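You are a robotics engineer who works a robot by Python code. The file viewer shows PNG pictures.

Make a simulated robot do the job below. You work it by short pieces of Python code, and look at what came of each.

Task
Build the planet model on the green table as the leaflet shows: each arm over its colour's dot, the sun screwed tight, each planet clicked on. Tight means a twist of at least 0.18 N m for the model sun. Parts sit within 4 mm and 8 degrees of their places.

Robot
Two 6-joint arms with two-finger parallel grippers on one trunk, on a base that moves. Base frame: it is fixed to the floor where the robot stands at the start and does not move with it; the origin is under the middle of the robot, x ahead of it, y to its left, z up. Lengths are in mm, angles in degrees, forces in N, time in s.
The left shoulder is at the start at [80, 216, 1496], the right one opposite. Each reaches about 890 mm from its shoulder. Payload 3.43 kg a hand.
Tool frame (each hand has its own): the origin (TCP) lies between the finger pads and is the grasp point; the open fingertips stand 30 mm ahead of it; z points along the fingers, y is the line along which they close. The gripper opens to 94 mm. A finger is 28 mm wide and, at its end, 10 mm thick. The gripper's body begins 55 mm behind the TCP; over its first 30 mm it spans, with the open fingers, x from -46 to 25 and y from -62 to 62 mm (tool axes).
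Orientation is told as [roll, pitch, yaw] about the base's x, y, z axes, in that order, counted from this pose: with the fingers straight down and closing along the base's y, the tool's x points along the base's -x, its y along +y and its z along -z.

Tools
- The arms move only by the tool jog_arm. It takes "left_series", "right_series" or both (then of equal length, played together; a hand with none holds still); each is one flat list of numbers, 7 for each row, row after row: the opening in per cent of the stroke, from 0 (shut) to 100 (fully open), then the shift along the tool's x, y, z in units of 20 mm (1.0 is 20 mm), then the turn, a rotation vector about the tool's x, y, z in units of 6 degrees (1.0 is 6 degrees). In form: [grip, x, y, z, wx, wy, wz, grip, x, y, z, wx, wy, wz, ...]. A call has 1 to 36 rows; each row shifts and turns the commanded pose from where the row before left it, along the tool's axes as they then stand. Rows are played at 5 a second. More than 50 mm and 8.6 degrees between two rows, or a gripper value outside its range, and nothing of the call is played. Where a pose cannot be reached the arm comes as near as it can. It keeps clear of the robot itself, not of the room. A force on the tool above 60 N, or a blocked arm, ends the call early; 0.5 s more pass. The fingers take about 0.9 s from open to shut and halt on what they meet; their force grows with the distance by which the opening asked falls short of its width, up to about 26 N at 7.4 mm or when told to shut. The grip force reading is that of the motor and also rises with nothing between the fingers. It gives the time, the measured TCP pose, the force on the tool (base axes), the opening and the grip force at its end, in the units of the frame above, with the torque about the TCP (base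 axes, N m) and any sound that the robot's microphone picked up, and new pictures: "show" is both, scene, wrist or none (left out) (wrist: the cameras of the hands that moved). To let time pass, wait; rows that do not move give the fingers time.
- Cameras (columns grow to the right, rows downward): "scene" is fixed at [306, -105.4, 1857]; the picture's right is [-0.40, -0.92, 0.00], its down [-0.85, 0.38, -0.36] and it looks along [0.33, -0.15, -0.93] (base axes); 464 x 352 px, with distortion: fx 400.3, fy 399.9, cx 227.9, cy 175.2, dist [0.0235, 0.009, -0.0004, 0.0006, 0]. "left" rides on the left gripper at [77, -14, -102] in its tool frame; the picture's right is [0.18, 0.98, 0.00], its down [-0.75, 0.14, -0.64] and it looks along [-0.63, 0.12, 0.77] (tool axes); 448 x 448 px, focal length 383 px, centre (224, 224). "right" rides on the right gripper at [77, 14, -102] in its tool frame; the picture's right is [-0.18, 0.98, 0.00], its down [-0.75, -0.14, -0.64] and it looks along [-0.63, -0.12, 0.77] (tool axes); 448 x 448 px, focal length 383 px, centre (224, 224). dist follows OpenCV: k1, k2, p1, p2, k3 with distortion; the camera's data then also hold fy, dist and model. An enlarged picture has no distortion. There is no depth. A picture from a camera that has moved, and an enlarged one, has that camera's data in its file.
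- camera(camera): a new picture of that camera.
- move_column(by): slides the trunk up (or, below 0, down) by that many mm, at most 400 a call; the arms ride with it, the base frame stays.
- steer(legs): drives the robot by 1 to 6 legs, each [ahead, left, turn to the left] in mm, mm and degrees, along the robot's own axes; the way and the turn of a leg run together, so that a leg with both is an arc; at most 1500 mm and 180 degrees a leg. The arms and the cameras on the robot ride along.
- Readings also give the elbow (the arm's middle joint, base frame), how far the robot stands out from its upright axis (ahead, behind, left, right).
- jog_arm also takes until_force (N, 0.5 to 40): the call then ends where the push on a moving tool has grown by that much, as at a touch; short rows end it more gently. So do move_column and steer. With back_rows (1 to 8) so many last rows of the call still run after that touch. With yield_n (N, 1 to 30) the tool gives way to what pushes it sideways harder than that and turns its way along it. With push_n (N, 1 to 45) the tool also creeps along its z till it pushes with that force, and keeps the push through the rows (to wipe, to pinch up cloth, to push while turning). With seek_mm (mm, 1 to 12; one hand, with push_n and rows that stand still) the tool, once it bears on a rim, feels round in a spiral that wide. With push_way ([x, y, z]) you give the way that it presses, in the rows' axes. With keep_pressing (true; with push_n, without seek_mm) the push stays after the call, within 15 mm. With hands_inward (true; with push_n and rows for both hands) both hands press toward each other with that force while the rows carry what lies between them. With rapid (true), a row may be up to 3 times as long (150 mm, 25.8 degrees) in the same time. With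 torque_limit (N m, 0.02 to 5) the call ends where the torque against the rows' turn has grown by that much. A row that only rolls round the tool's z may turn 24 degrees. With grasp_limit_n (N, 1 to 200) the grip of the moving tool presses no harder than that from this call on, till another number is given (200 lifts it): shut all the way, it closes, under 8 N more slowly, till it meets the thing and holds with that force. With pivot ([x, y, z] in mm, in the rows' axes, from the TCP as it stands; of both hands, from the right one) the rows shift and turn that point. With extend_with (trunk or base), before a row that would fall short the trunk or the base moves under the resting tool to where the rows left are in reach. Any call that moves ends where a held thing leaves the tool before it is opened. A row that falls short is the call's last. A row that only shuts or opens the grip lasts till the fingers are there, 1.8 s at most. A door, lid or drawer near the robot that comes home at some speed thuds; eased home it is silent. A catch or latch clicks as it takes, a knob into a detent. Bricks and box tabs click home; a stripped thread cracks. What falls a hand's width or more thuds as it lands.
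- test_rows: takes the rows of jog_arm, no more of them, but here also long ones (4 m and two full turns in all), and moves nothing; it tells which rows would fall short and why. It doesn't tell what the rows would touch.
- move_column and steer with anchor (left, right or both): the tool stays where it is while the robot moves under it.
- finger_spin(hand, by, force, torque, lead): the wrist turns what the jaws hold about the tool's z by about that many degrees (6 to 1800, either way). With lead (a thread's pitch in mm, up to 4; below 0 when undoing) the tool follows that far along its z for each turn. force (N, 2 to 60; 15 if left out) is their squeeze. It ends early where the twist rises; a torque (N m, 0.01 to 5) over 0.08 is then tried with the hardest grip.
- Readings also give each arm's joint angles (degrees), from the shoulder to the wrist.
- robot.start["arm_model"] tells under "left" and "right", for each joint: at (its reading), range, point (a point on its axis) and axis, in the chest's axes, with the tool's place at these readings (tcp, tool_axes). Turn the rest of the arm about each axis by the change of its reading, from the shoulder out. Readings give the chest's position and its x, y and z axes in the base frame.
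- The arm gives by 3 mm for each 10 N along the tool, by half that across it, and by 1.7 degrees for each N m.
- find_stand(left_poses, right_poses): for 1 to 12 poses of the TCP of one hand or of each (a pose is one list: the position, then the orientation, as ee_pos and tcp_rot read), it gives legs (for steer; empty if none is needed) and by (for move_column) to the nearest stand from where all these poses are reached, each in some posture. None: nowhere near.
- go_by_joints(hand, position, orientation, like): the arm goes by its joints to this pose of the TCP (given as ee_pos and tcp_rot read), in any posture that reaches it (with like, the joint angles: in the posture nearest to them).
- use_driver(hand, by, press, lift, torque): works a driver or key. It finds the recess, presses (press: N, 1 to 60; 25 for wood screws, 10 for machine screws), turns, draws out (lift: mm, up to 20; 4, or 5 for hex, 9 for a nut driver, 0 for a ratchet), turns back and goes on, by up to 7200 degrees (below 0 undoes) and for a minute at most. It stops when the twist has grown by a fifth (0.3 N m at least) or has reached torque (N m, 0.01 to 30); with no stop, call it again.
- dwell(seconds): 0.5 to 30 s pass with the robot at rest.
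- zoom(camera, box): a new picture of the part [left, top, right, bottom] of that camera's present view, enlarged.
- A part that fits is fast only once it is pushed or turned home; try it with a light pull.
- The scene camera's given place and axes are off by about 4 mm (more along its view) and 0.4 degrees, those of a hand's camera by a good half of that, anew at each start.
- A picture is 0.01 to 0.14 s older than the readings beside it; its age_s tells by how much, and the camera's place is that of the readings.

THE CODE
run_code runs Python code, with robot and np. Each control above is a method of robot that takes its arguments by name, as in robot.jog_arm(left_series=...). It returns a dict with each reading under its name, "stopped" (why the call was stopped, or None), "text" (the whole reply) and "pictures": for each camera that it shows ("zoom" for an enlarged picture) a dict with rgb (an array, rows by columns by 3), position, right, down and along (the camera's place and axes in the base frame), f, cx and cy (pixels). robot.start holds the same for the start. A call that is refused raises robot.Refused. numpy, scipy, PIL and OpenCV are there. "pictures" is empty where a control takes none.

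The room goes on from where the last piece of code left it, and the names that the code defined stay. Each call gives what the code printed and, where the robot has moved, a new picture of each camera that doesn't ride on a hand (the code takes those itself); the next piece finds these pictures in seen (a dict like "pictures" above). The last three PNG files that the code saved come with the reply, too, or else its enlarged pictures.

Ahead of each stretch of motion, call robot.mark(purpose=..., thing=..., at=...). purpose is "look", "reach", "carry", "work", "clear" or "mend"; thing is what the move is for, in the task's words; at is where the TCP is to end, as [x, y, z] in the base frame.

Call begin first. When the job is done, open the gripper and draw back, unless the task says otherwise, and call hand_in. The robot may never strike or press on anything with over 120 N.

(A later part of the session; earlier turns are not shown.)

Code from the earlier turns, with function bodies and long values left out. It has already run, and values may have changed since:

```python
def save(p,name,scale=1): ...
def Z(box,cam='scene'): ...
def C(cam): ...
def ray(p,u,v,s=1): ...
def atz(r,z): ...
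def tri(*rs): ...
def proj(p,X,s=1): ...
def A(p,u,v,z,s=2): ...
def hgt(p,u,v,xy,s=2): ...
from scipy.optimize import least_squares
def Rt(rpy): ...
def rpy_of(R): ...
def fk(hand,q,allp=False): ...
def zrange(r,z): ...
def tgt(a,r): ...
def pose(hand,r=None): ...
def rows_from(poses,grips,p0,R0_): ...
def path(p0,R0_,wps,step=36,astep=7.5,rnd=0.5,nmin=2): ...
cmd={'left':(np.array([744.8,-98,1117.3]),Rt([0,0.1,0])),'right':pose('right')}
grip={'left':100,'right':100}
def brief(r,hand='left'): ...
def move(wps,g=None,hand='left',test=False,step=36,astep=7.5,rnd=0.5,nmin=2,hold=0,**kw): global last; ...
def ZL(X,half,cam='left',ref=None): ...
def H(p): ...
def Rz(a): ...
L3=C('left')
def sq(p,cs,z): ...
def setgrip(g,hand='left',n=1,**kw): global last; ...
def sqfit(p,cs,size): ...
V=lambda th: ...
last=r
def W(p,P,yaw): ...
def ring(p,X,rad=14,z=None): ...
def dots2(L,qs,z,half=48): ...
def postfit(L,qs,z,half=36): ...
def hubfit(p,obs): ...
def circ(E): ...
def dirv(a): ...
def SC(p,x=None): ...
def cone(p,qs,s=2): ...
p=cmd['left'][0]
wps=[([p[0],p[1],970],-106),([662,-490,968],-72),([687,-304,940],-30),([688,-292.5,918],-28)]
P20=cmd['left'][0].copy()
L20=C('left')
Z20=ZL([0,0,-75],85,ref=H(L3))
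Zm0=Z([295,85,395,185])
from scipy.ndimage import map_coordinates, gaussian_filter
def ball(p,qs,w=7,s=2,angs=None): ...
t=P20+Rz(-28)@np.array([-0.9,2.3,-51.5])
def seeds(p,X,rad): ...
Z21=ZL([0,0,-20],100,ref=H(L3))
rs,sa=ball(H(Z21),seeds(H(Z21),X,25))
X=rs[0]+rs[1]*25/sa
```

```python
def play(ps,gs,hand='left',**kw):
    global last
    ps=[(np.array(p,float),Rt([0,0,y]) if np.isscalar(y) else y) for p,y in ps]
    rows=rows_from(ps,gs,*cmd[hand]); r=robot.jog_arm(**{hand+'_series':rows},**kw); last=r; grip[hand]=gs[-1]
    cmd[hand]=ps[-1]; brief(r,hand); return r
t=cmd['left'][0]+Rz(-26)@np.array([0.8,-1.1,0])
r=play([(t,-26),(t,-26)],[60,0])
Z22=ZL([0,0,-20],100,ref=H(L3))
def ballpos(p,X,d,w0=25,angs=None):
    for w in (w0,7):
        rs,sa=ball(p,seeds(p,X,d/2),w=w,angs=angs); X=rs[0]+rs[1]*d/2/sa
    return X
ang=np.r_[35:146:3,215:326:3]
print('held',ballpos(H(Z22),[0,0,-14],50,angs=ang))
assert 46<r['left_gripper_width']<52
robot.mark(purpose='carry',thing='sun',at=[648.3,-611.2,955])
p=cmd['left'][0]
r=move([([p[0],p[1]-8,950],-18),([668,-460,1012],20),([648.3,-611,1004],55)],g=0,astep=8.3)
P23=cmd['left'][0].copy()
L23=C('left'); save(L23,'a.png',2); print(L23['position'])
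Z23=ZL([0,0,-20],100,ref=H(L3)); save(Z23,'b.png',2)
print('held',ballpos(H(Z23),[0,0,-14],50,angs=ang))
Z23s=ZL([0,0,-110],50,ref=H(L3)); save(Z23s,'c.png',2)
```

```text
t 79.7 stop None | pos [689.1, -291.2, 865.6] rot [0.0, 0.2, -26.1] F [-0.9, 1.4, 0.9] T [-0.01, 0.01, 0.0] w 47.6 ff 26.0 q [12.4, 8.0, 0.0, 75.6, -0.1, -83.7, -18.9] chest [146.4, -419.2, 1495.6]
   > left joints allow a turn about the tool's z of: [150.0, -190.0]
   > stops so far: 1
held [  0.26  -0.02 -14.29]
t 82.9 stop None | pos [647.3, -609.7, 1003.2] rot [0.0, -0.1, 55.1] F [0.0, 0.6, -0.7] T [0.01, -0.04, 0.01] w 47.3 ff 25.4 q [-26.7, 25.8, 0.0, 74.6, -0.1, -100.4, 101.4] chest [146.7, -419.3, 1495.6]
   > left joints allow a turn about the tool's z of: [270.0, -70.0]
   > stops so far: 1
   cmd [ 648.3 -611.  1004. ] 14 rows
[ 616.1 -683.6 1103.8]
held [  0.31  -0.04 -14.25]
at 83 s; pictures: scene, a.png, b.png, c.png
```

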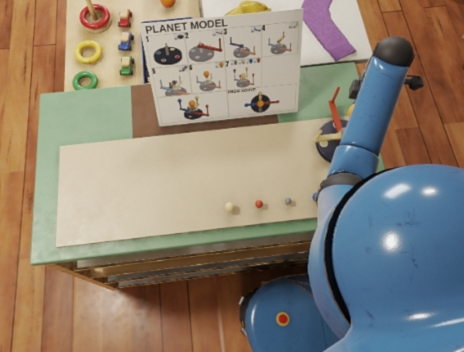

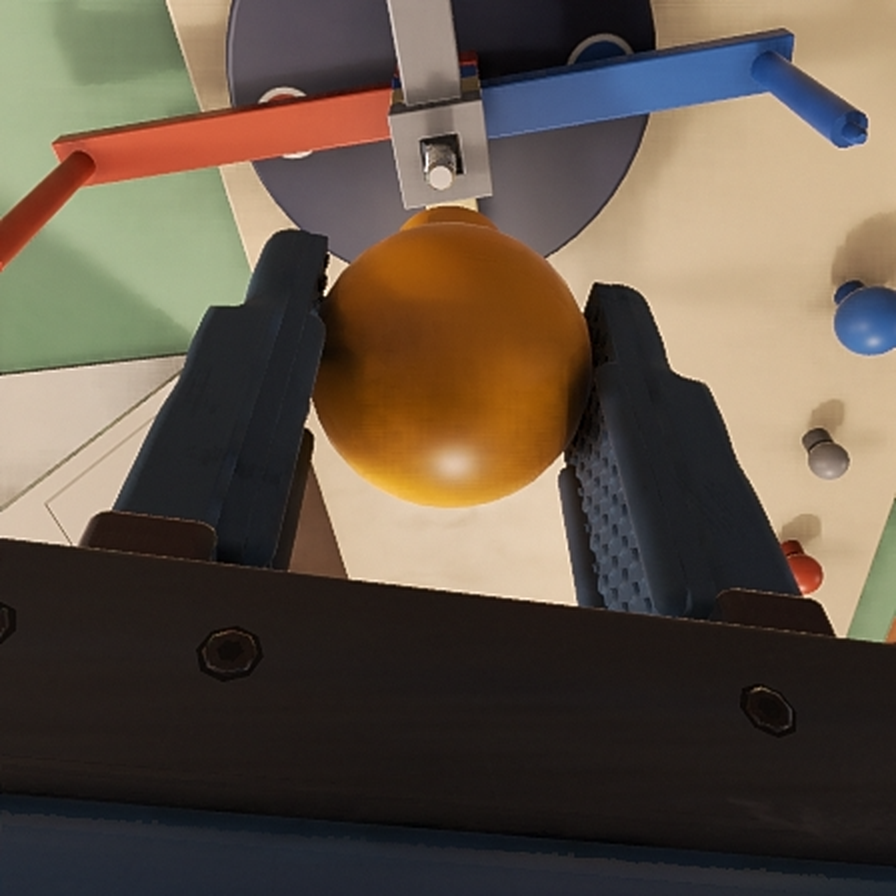

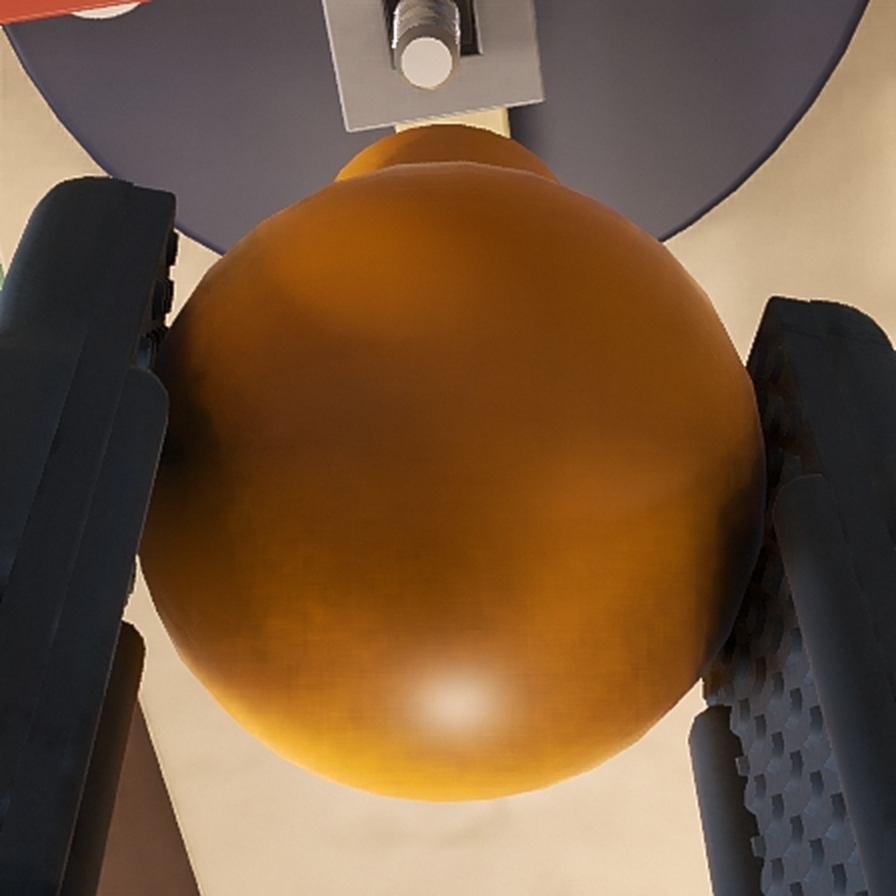

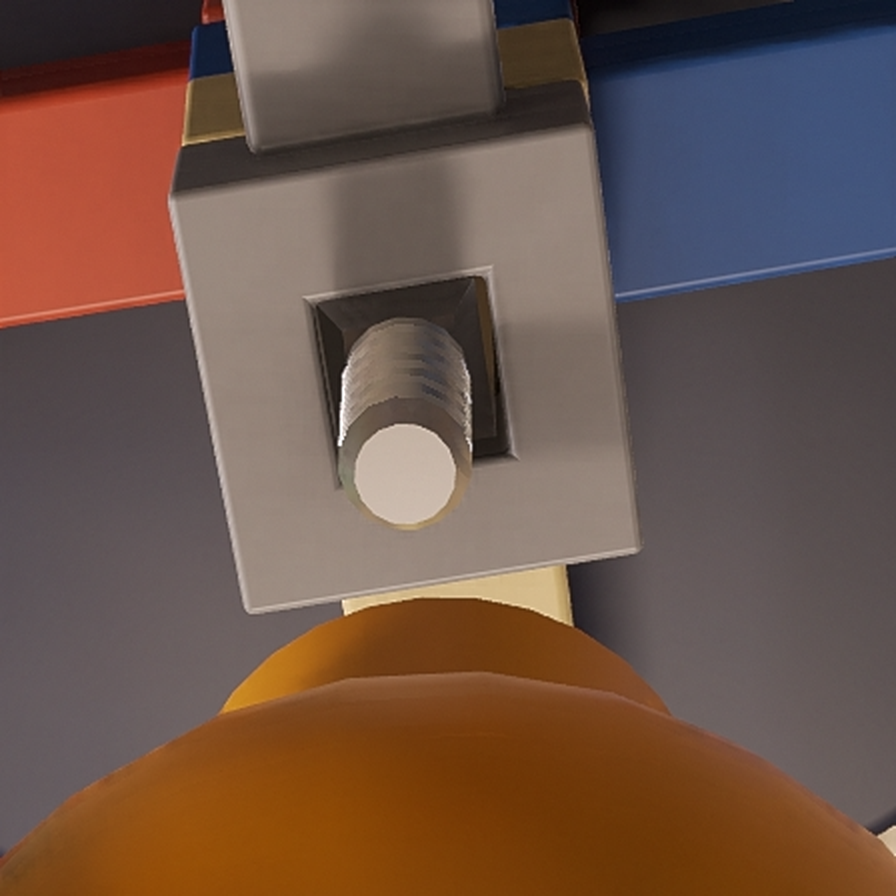

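```python
gf=sqfit(Z23s,[(168,195),(595,120),(643,552),(245,616)],26); print('grey',gf)
h=H(Z23s)
for zb in (-173,-174.5,-176): print(zb,A(h,405,474,zb+71.3),np.linalg.norm(A(h,354,474,zb+71.3)-A(h,457,474,zb+71.3)))
for z in (-56,-57.5,-59): print('neck',z,circ([A(h,*q,z) for q in [(222,710),(246,678),(300,638),(365,609),(440,597),(510,603),(575,627),(635,668),(668,710)]]))
print('rim',circ([A(H(L23),*q,-175.5) for q in [(236,0),(225,60),(254,176),(285,220),(340,260),(552,256),(610,205),(645,140),(657,40),(650,0)]]))
Z23b=Z([373,25,448,100],'left'); save(Z23b,'a.png',2)
Z23g=Z([373,190,448,265],'left'); save(Z23g,'b.png',2)
```

```text
grey (array([  -2.27,   -2.55, -113.81]), np.float64(19.43), array([26.22, 25.69, 26.25, 25.85]))
-173 [  -0.86   -2.68 -101.7 ] 6.097996352174106
-174.5 [  -0.31   -2.6  -103.2 ] 6.143278503304113
-176 [   0.24   -2.51 -104.7 ] 6.188560654434121
neck -56 (array([ 0.49, -0.06, 13.08]), np.float64(0.07))
neck -57.5 (array([ 1.22,  0.08, 13.21]), np.float64(0.07))
neck -59 (array([ 1.95,  0.22, 13.33]), np.float64(0.07))
rim (array([-0.18, -2.67, 72.11]), np.float64(1.03))
at 83 s; pictures: a.png, b.png
```

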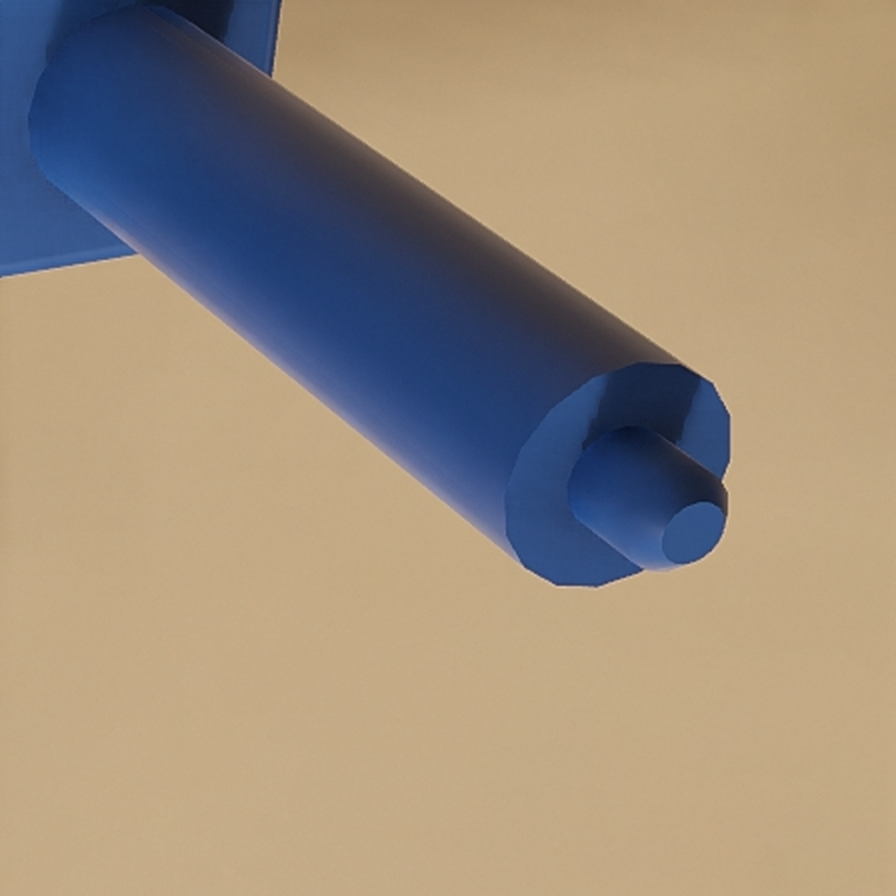

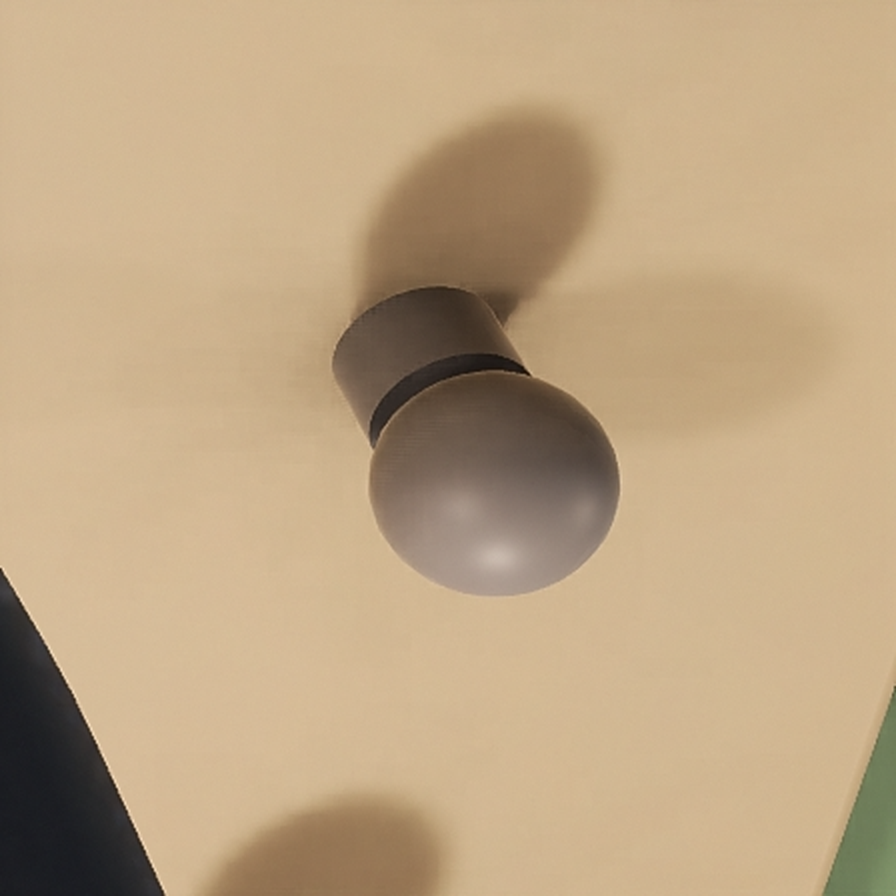

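```python
def ringarc(p,X,angs,R=11.68):
    im=np.asarray(p['rgb']).astype(float).min(2); X=np.array(X,float)
    for it in range(2):
        E=[]
        for a in np.radians(angs):
            rr=np.arange(14,9,-0.03); Q=X+np.outer(rr,[np.cos(a),np.sin(a),0]); uv=proj(p,Q)
            v=map_coordinates(im,[uv[:,1]-.5,uv[:,0]-.5],order=1,mode='nearest')
            if v.max()-v[:10].mean()<35: continue
            i=np.argmax(v>(v[:10].mean()+v.max())/2); E.append(Q[i,:2])
        E=np.array(E); so=least_squares(lambda x:np.linalg.norm(E-x,axis=1)-R,X[:2],loss='cauchy',f_scale=.1); X[:2]=so.x
    return X,int((abs(so.fun)<.2).sum())
def postfit2(X0,a0,half=37):
    ds=[]
    for a in (a0,a0+180):
        X=np.array(X0,float)+53.2*dirv(a); zz=ZL(X,half,ref=H(L3)); d,n=ringarc(H(zz),X,np.arange(0,360,3)); ds.append(d); print('   ring',d,n)
    d=ds[0]-ds[1]; o=H(L3)['position']; m=np.mean(ds,0)
    return o+(m-o)*106.4/np.linalg.norm(d),np.degrees(np.arctan2(d[1],d[0]))
pf=postfit2([-0.5,-2.7,-174],-15.5-55); print(pf)
print(A(H(Z23s),405,474,pf[0][2]+71.3))
h=H(Z23b); print('blue pin',A(h,618,475,pf[0][2]+84),A(h,694,533,pf[0][2]+91), np.linalg.norm((A(h,618,475,pf[0][2]+84)-pf[0])[:2]))
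```

```text
ring [  16.99  -53.05 -174.  ] 52
   ring [ -18.2    47.46 -174.  ] 46
(array([  -0.66,   -2.8 , -173.77]), np.float64(-70.70395443963018))
[  -0.58   -2.64 -102.47]
blue pin [-34.82  90.95 -89.77] [-34.84  91.1  -82.77] 99.78113673534303
at 83 s; pictures: 168_zoom.png, 169_zoom.png
```

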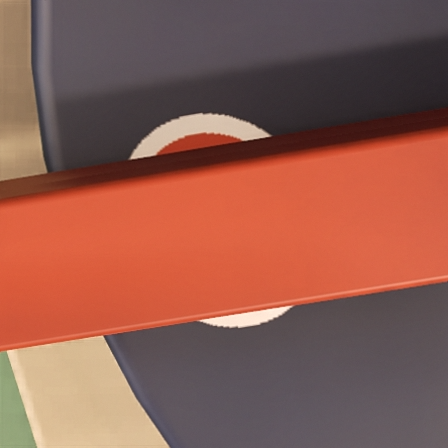

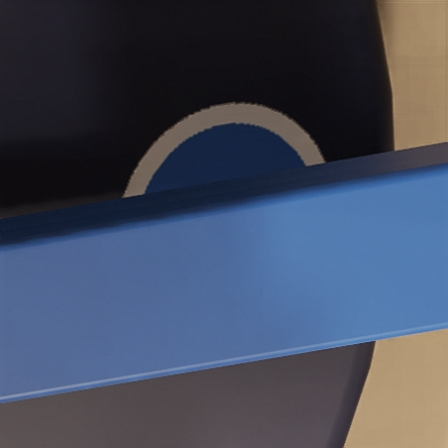

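```python
t=P23+Rz(55)@np.array([-1.0,-2.4,0])
robot.mark(purpose='carry',thing='sun',at=[round(t[0],1),round(t[1],1),952])
r=move([([t[0],t[1],975],55),([t[0],t[1],961],55)],g=0,step=16)
L24=C('left'); save(L24,'a.png',2)
pf=postfit2([0.3,-0.3,-131],-15.5-55,42); print(pf)
```

```text
t 84.3 stop None | pos [650.6, -613.1, 958.6] rot [-0.1, -0.1, 54.9] F [0.1, -1.6, -0.3] T [-0.02, 0.0, -0.02] w 47.3 ff 25.5 q [-26.6, 26.5, 0.0, 65.9, -0.1, -92.3, 101.1] chest [146.6, -419.3, 1495.6]
   > left joints allow a turn about the tool's z of: [270.0, -70.0]
   > stops so far: 1
   cmd [ 649.69 -613.2   961.  ] 5 rows
   ring [  17.91  -48.58 -131.  ] 46
   ring [ -17.72   51.64 -131.  ] 48
(array([   0.12,    1.53, -131.07]), np.float64(-70.42857512477453))
at 84 s; pictures: scene, a.png
```

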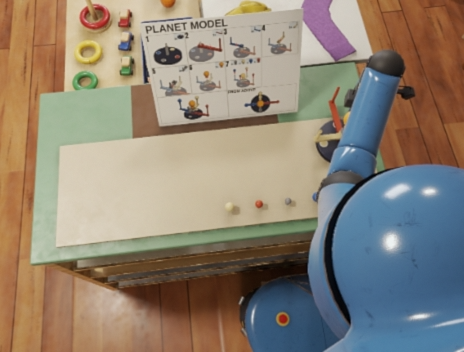

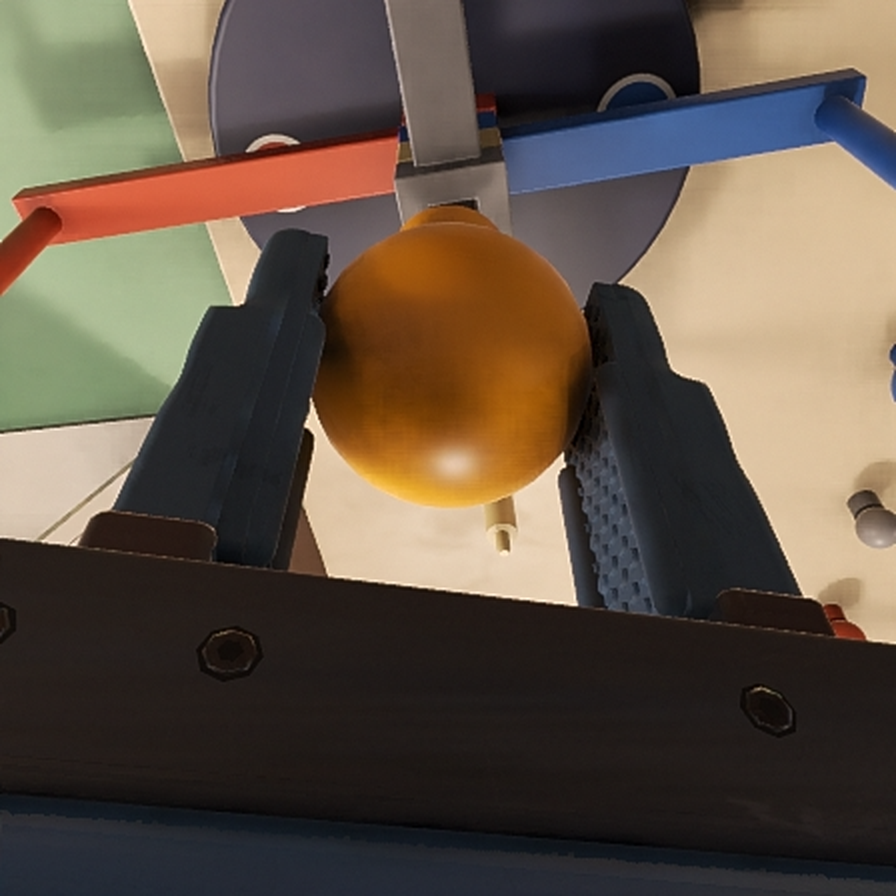

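```python
t=cmd['left'][0]+Rz(55)@np.array([-0.2,1.6,-2.5])
r=play([(t,55)],[0])
pf=postfit2([0.3,0.2,-128.6],-15.5-55,42); print(pf)
```

```text
t 84.8 stop None | pos [648.5, -612.4, 957.6] rot [-0.1, -0.1, 54.9] F [-0.4, 0.1, 0.0] T [0.0, -0.04, -0.01] w 47.3 ff 25.8 q [-26.7, 26.2, 0.0, 65.9, -0.1, -92.0, 101.2] chest [146.6, -419.3, 1495.6]
   > left joints allow a turn about the tool's z of: [270.0, -70.0]
   > stops so far: 1
   ring [  18.41  -50.67 -128.6 ] 46
   ring [ -17.3    49.67 -128.6 ] 48
(array([   0.48,   -0.52, -128.36]), np.float64(-70.40964930194097))
at 85 s; pictures: scene, 176_zoom.png, 177_zoom.png
```

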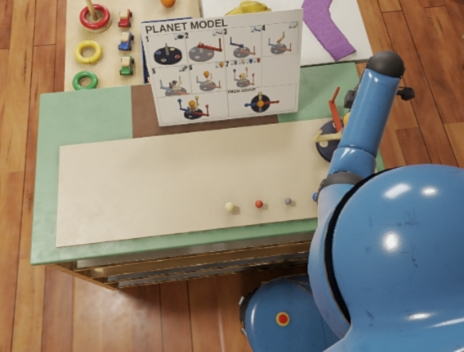

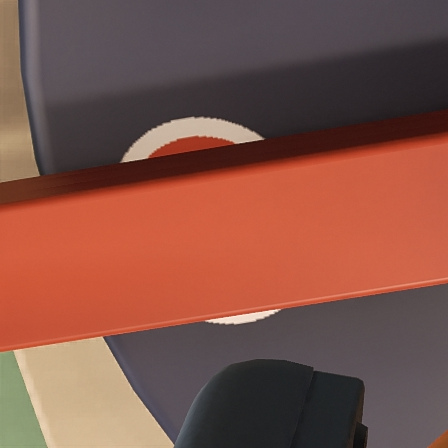

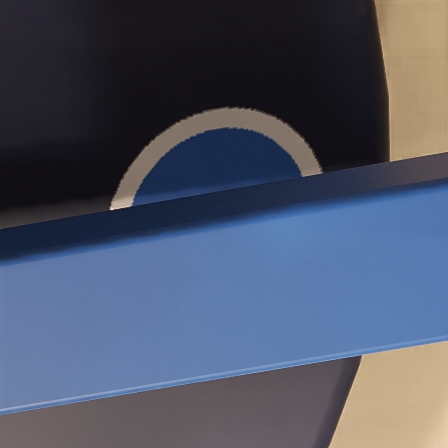

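```python
P25=cmd['left'][0].copy()
r=play([(P25-[0,0,1.5*i],55) for i in range(1,11)],[0]*10,until_force=4)
pf=postfit2([0.3,0,-128.4+957.6-r['left_ee_pos'][2]],-15.5-55,42); print(pf,'neck above hub',-55.8-(pf[0][2]+56))
cmd['left']=(P25-[0,0,128.36+pf[0][2]],cmd['left'][1]); print(cmd['left'][0])
Z26=ZL([0,0,-20],100,ref=H(L3)); save(Z26,'a.png',2)
print('held',ballpos(H(Z26),[0,0,-14],50,angs=ang))
```

```text
t 87.4 stop stopped in row 10 (left hand): the force on the tool changed by as much as was asked; the commanded pose now lies on the row's line, as far along as the tool got | pos [649.8, -611.7, 944.0] rot [0.0, -0.1, 55.0] F [0.5, 0.4, 0.9] T [0.08, 0.04, 0.04] w 47.3 ff 26.1 q [-26.6, 26.6, 0.0, 63.0, -0.1, -89.6, 101.2] chest [146.4, -419.2, 1495.6]
   > left joints allow a turn about the tool's z of: [270.0, -70.0]
   > stops so far: 1
   > stopped in row 10 (left hand): the force on the tool changed by as much as was asked; the commanded pose now lies on the row's line, as far along as the tool got
   ring [  17.3   -50.09 -114.8 ] 46
   ring [ -18.08   49.7  -114.8 ] 49
(array([  -0.02,   -0.13, -115.85]), np.float64(-70.47765372645503)) neck above hub 4.054105797908505
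[ 648.27 -612.44  945.99]
held [  0.29  -0.01 -14.24]
at 87 s; pictures: scene, a.png
```

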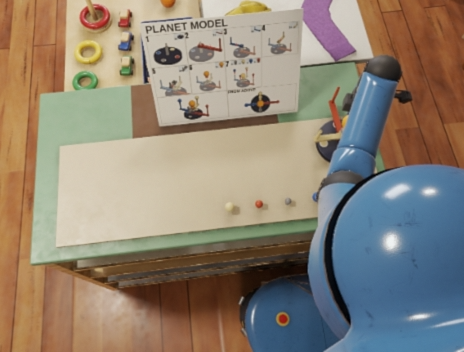

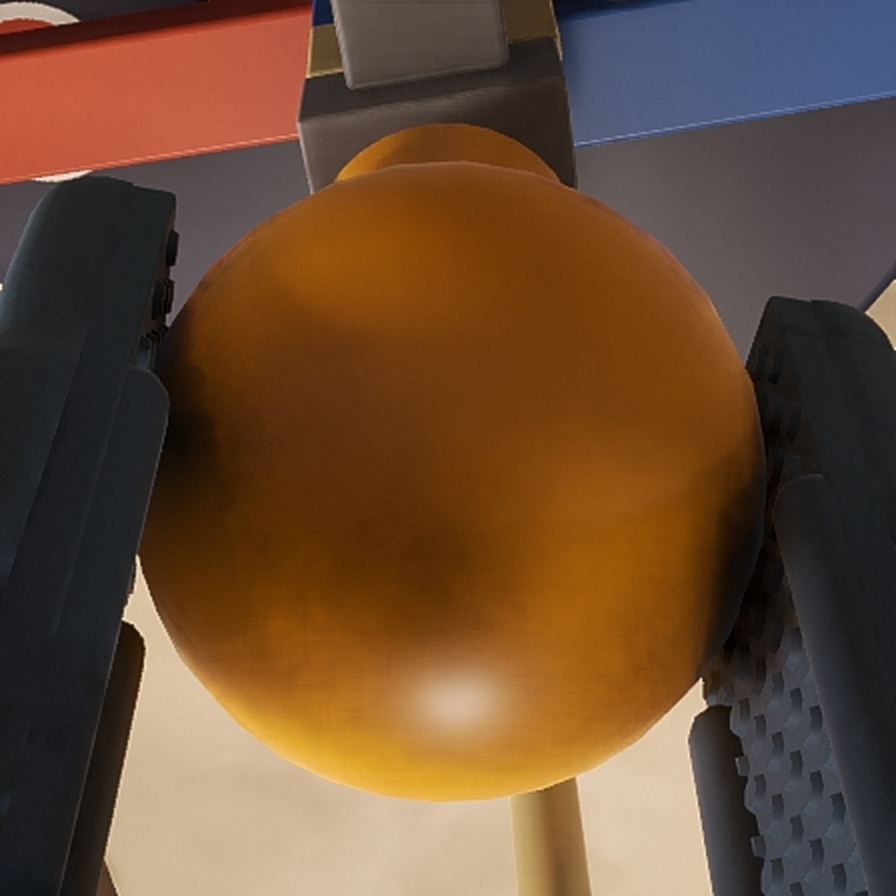

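```python
robot.mark(purpose='work',thing='sun',at=[648.3,-612.4,942])
def turn(steps,g=0,**kw):
    global last
    rows=[]
    for a in steps: rows+=[g,0,0,0,0,0,a/6]
    r=robot.jog_arm(left_series=rows,**kw); last=r; brief(r); grip['left']=g; return r
r=turn([10]+[20]*12+[10],push_n=4,torque_limit=0.15)
yaw=r['left_tcp_rot'][2]
L27=C('left'); save(L27,'a.png',2)
Z27=ZL([0,0,-20],100,ref=H(L3)); save(Z27,'b.png',2)
print('held',ballpos(H(Z27),[0,0,-14],50,angs=ang))
```

```text
t 90.8 stop None | pos [650.3, -613.4, 942.6] rot [-0.2, 0.1, 155.2] F [-0.6, 3.6, 4.9] T [-0.01, 0.0, 0.05] w 47.3 ff 25.6 q [-26.6, 26.9, 0.0, 62.3, -0.2, -89.2, -158.6] chest [147.0, -417.4, 1496.2]
   > left joints allow a turn about the tool's z of: [10.0, -330.0]
   > stops so far: 1
held [  0.23  -0.07 -14.17]
at 91 s; pictures: scene, a.png, b.png
```

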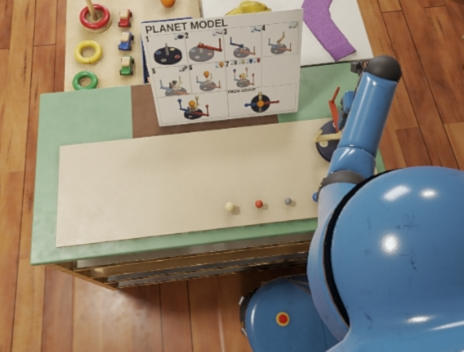

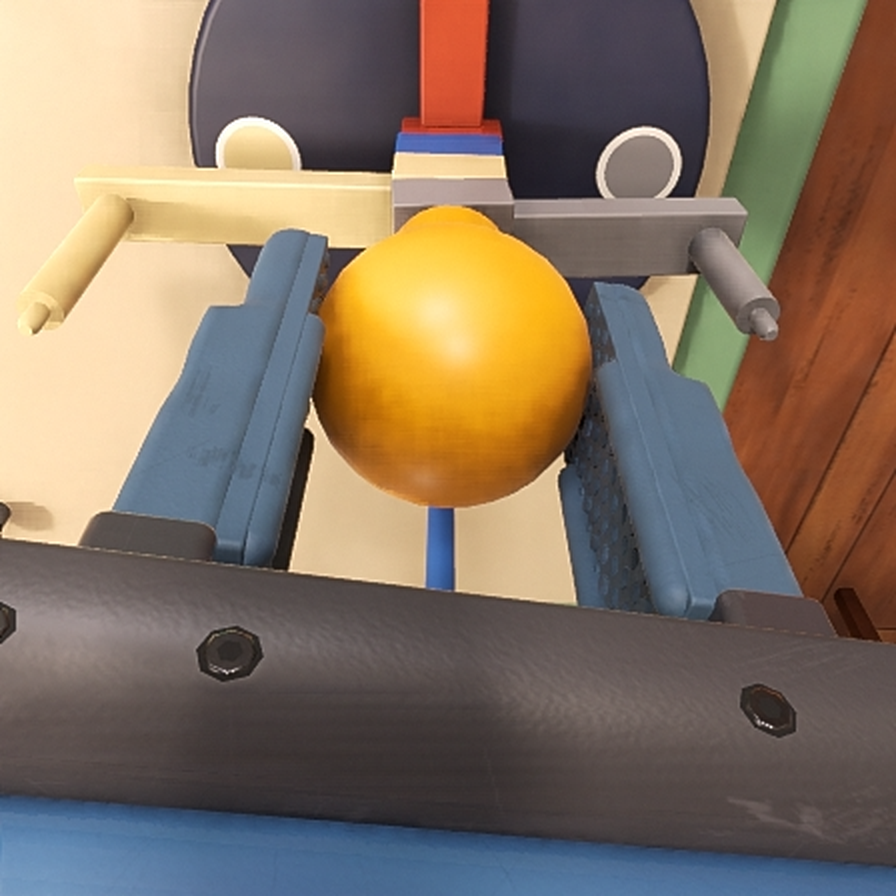

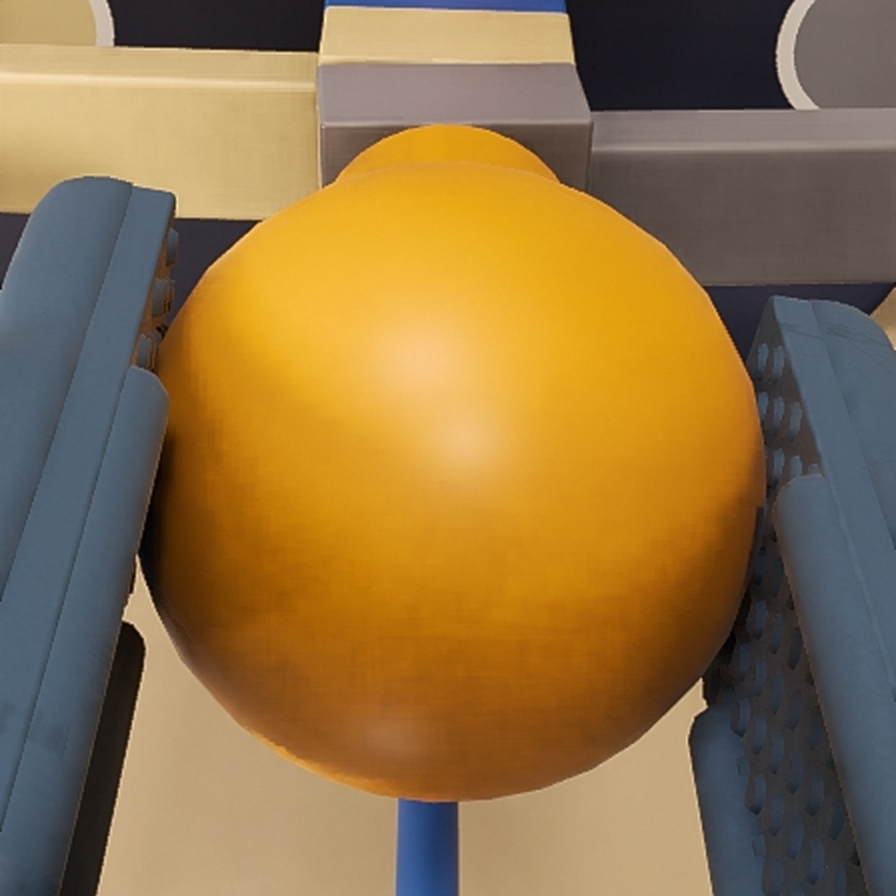

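```python
pf=postfit2([0.3,0,-114.5],74.5-155.2,42); print(pf,'neck above hub',-55.8-(pf[0][2]+56))
h=H(Z27)
for z in (-57,-58.5,-60):
    a,b=A(h,320,123,z),A(h,592,118,z); d=(b-a)/np.linalg.norm(b-a); print(z,(a+b)/2+13*np.array([d[1],-d[0],0]),np.linalg.norm(a-b))
Z27c=Z([0,100,75,175],'left'); Z27g=Z([335,105,410,180],'left'); save(Z27c,'a.png',2); save(Z27g,'b.png',2); pf27=pf
```

```text
ring [   8.66  -52.47 -114.5 ] 68
   ring [  -8.44   52.33 -114.5 ] 88
(array([   0.26,   -0.04, -114.93]), np.float64(-80.73185242432865)) neck above hub 3.132745390887095
-57 [  0.32   1.01 -57.  ] 25.64090032677867
-58.5 [  0.91   1.14 -58.5 ] 25.88540986581343
-60 [  1.51   1.26 -60.  ] 26.12991940484819
at 91 s; pictures: a.png, b.png
```

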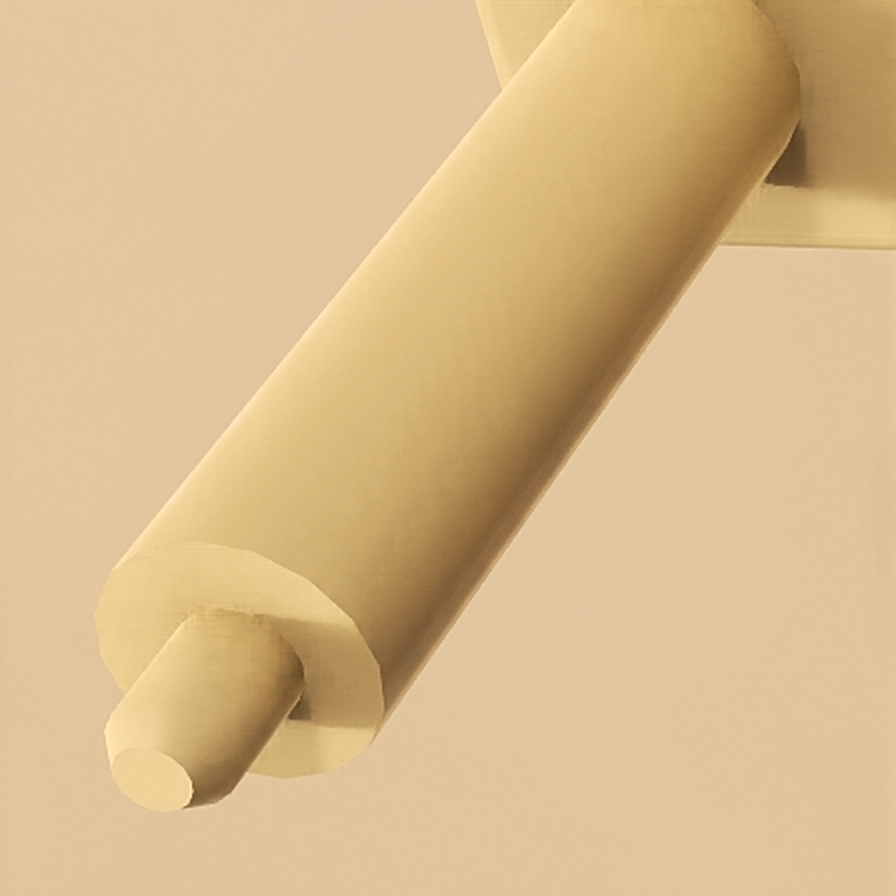

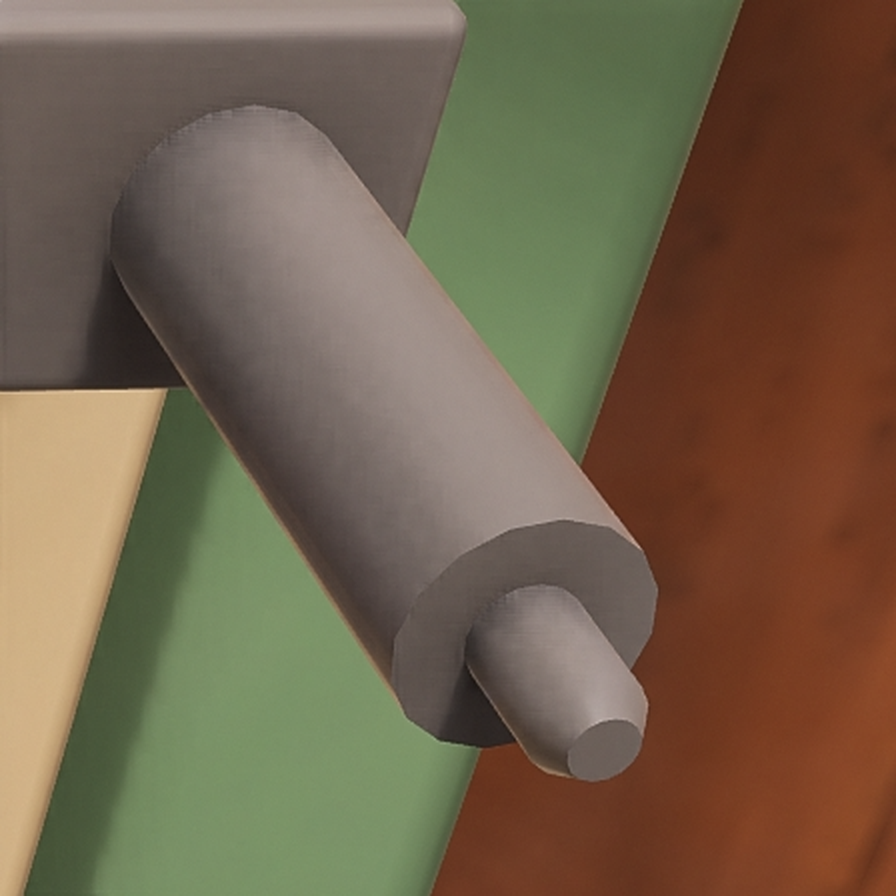

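```python
robot.mark(purpose='work',thing='sun',at=[648.3,-612.4,942])
r=robot.finger_spin(hand='left',by=1100,force=12,torque=0.08,lead=1.25); last=r; brief(r)
L28=C('left'); save(L28,'a.png',2)
Z28=ZL([0,0,-20],100,ref=H(L3)); save(Z28,'b.png',2)
save(Z([295,85,395,185]),'c.png',2)
```

```text
t 146.0 stop None | pos [649.3, -612.3, 939.5] rot [-0.1, 0.6, -45.2] F [-0.4, 0.0, 0.8] T [0.01, 0.0, 0.0] w 71.6 ff 0.0 q [-26.5, 27.2, 0.0, 60.9, 0.1, -88.8, 0.9] chest [147.2, -418.8, 1496.1]
   > left_mean force: [-0.37, 0.59, 0.39]
   > right_mean force: [-0.11, 0.22, 0.01]
   > stops so far: 1
   > fingers rolled: 1100.0
   > strokes: 8
at 146 s; pictures: scene, a.png, b.png, c.png
```

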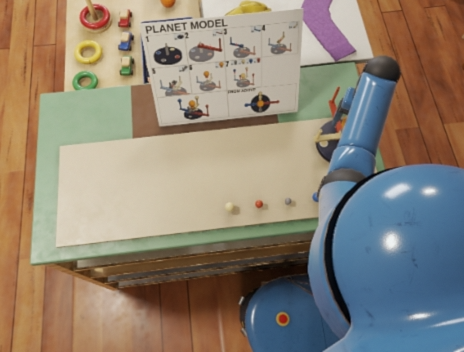

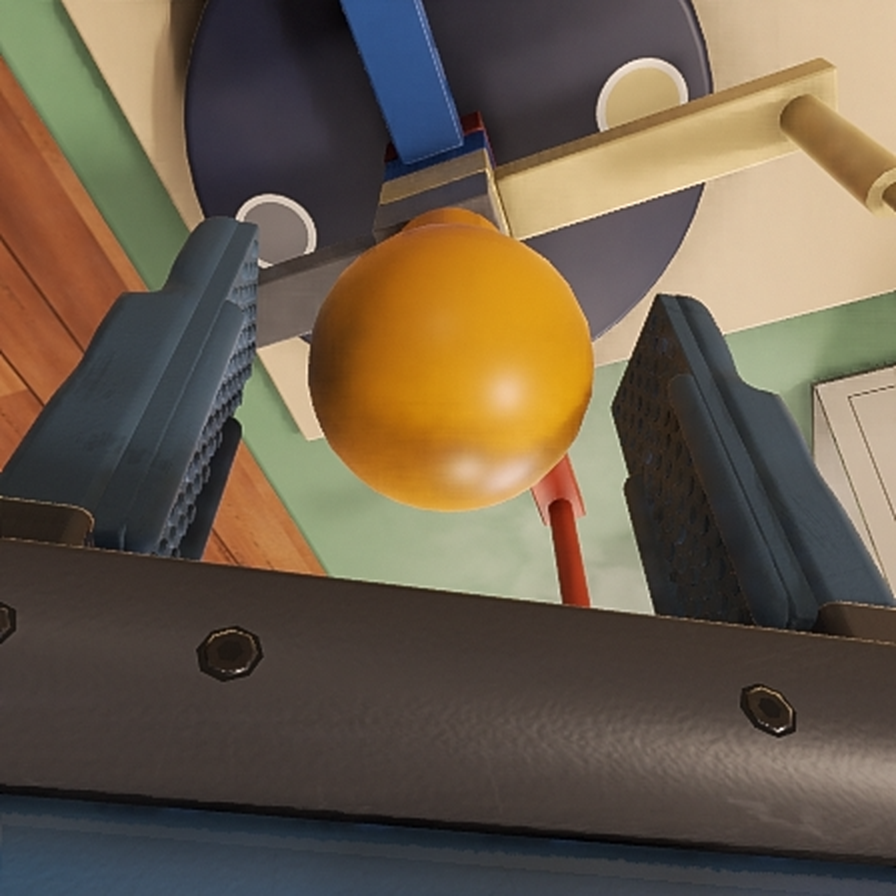

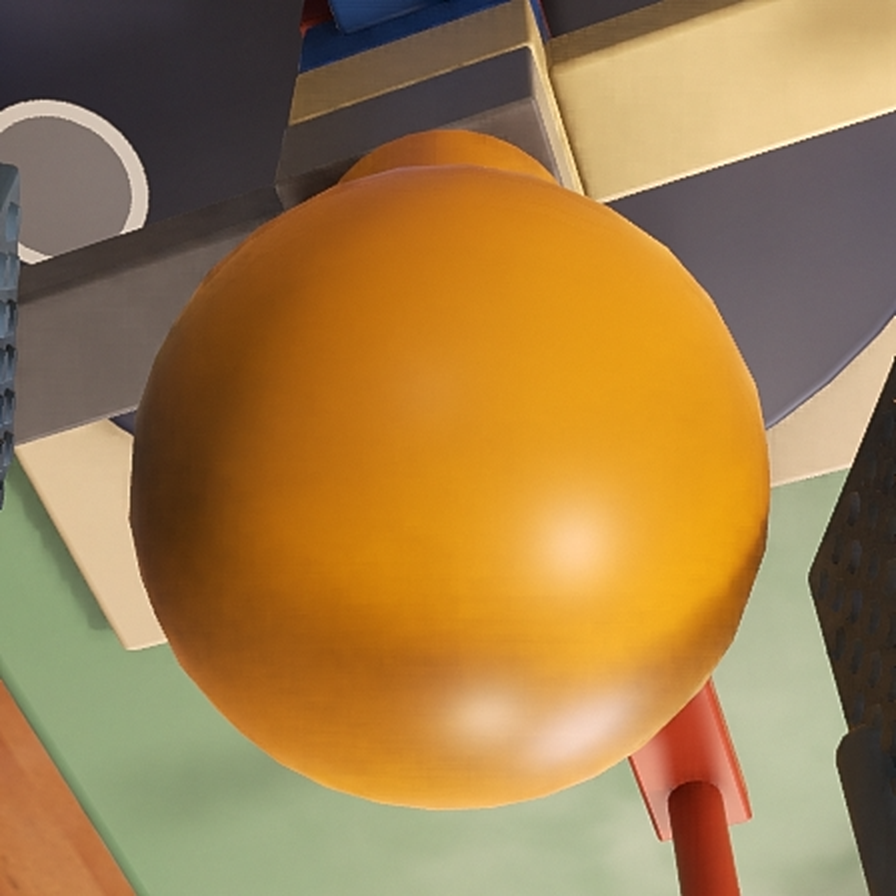

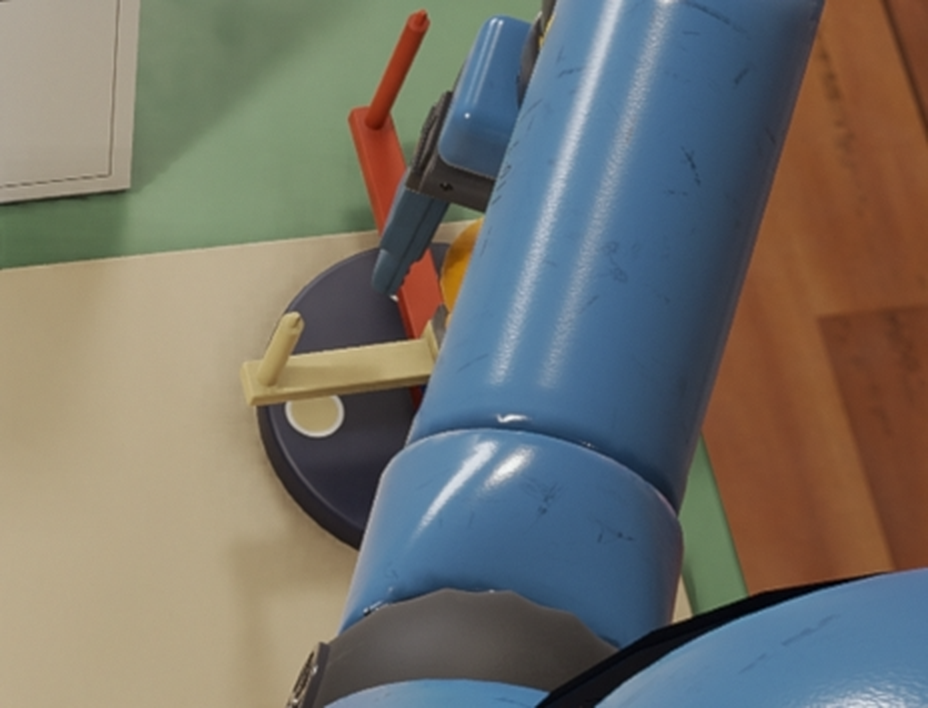

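```python
print(r['text'])
pf=postfit2([0.3,0,-111.5],74.5+45.2,42); X=ballpos(H(Z28),[0,0,-14],50); print(pf,X,'centre above base',X[2]-pf[0][2])
h=H(Z28)
for z in (-54,-55.5,-57):
    a,b=A(h,279,185,z),A(h,533,95,z); d=(b-a)/np.linalg.norm(b-a); print(z,(a+b)/2+13*np.array([d[1],-d[0],0]),np.linalg.norm(a-b),'neck',circ([A(h,*q,z) for q in [(338,183),(365,155),(400,136),(445,128),(490,136),(528,155),(559,184)]]))
```

```text
t: 146.0
left_ee_pos: [649.3, -612.3, 939.5]
left_tcp_rot: [-0.1, 0.6, -45.2]
left_force: [-0.4, 0.0, 0.8]
left_mean force: [-0.37, 0.59, 0.39]
left_torque: [0.01, 0.0, 0.0]
left_gripper_width: 71.6
left_finger_force: 0.0
left_joint angles: [-26.5, 27.2, 0.0, 60.9, 0.1, -88.8, 0.9]
left_elbow: [430.4, -387.3, 1190.9]
right_ee_pos: [302.6, -1008.9, 1029.4]
right_tcp_rot: [0.0, 0.1, -19.5]
right_force: [0.6, -0.4, 0.5]
right_mean force: [-0.11, 0.22, 0.01]
right_torque: [0.04, -0.01, -0.02]
right_gripper_width: 94.1
right_finger_force: 0.1
right_joint angles: [47.5, 7.7, 0.0, 105.8, 0.0, -113.6, -47.5]
right_elbow: [184.3, -727.9, 1139.9]
trunk travel left (down, up): [-827.0, 13.0]
robot x, y, heading: [148.5, -419.1, -19.5]
stands out: [593.0, 380.0, 350.0, 566.0]
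chest position: [147.2, -418.8, 1496.1]
chest axes: [[0.9422, -0.335, -0.0003], [0.335, 0.9422, 0.0002], [0.0002, -0.0002, 1.0]]
stops so far: 1
fingers rolled: 1100.0
strokes: 8
   ring [ -25.37   46.53 -111.5 ] 69
   ring [  27.82  -46.42 -111.5 ] 63
(array([   0.73,   -0.04, -110.14]), np.float64(119.77956131100552)) [  0.07   0.03 -13.1 ] centre above base 97.03379079942685
-54 [  0.37   0.36 -54.  ] 25.331253435421857 neck (array([-0.08, -0.13, 12.86]), np.float64(0.08))
-55.5 [  1.     0.44 -55.5 ] 25.5775067092594 neck (array([ 0.65,  0.01, 12.98]), np.float64(0.08))
-57 [  1.62   0.52 -57.  ] 25.82375998309695 neck (array([ 1.39,  0.15, 13.11]), np.float64(0.08))
at 146 s; pictures: 197_zoom.png, 198_zoom.png
```

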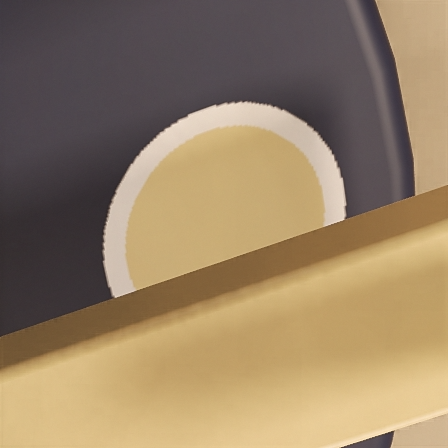

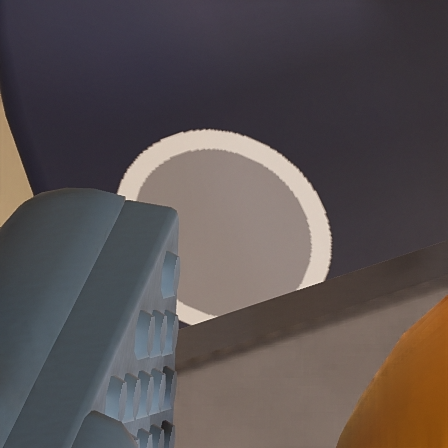

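```python
robot.mark(purpose='work',thing='sun',at=[648.3,-612.4,939])
r=setgrip(0,grasp_limit_n=200)
r=turn([0,0]+[4]*30,push_n=12,torque_limit=0.22)
L29=C('left'); save(L29,'a.png',2)
save(Z([295,85,395,185]),'c.png',2)
```

```text
t 148.1 stop None | pos [649.4, -612.3, 939.5] rot [-0.1, 0.7, -45.2] F [1.0, -0.5, -1.6] T [-0.03, -0.02, 0.04] w 47.5 ff 25.4 q [-26.5, 27.1, 0.0, 61.2, 0.1, -89.0, 0.9] chest [147.5, -419.7, 1495.6]
   > left_mean force: [-0.38, 0.23, 0.2]
   > right_mean force: [-0.15, 0.06, -0.03]
   > left joints allow a turn about the tool's z of: [170.0, -170.0]
   > stops so far: 1
t 154.8 stop stopped in row 26 (left hand): the torque grew by the amount asked; the commanded pose is now the measured one | pos [651.3, -612.8, 937.8] rot [-0.4, -0.2, -138.0] F [-1.3, 1.5, -0.4] T [0.0, 0.0, -0.15] w 47.4 ff 25.8 q [-26.5, 27.1, 0.0, 61.0, 0.2, -88.4, -92.0] chest [147.0, -419.1, 1496.4]
   > left joints allow a turn about the tool's z of: [80.0, -260.0]
   > stops so far: 1
   > stopped in row 26 (left hand): the torque grew by the amount asked; the commanded pose is now the measured one
at 155 s; pictures: scene, a.png, c.png
```

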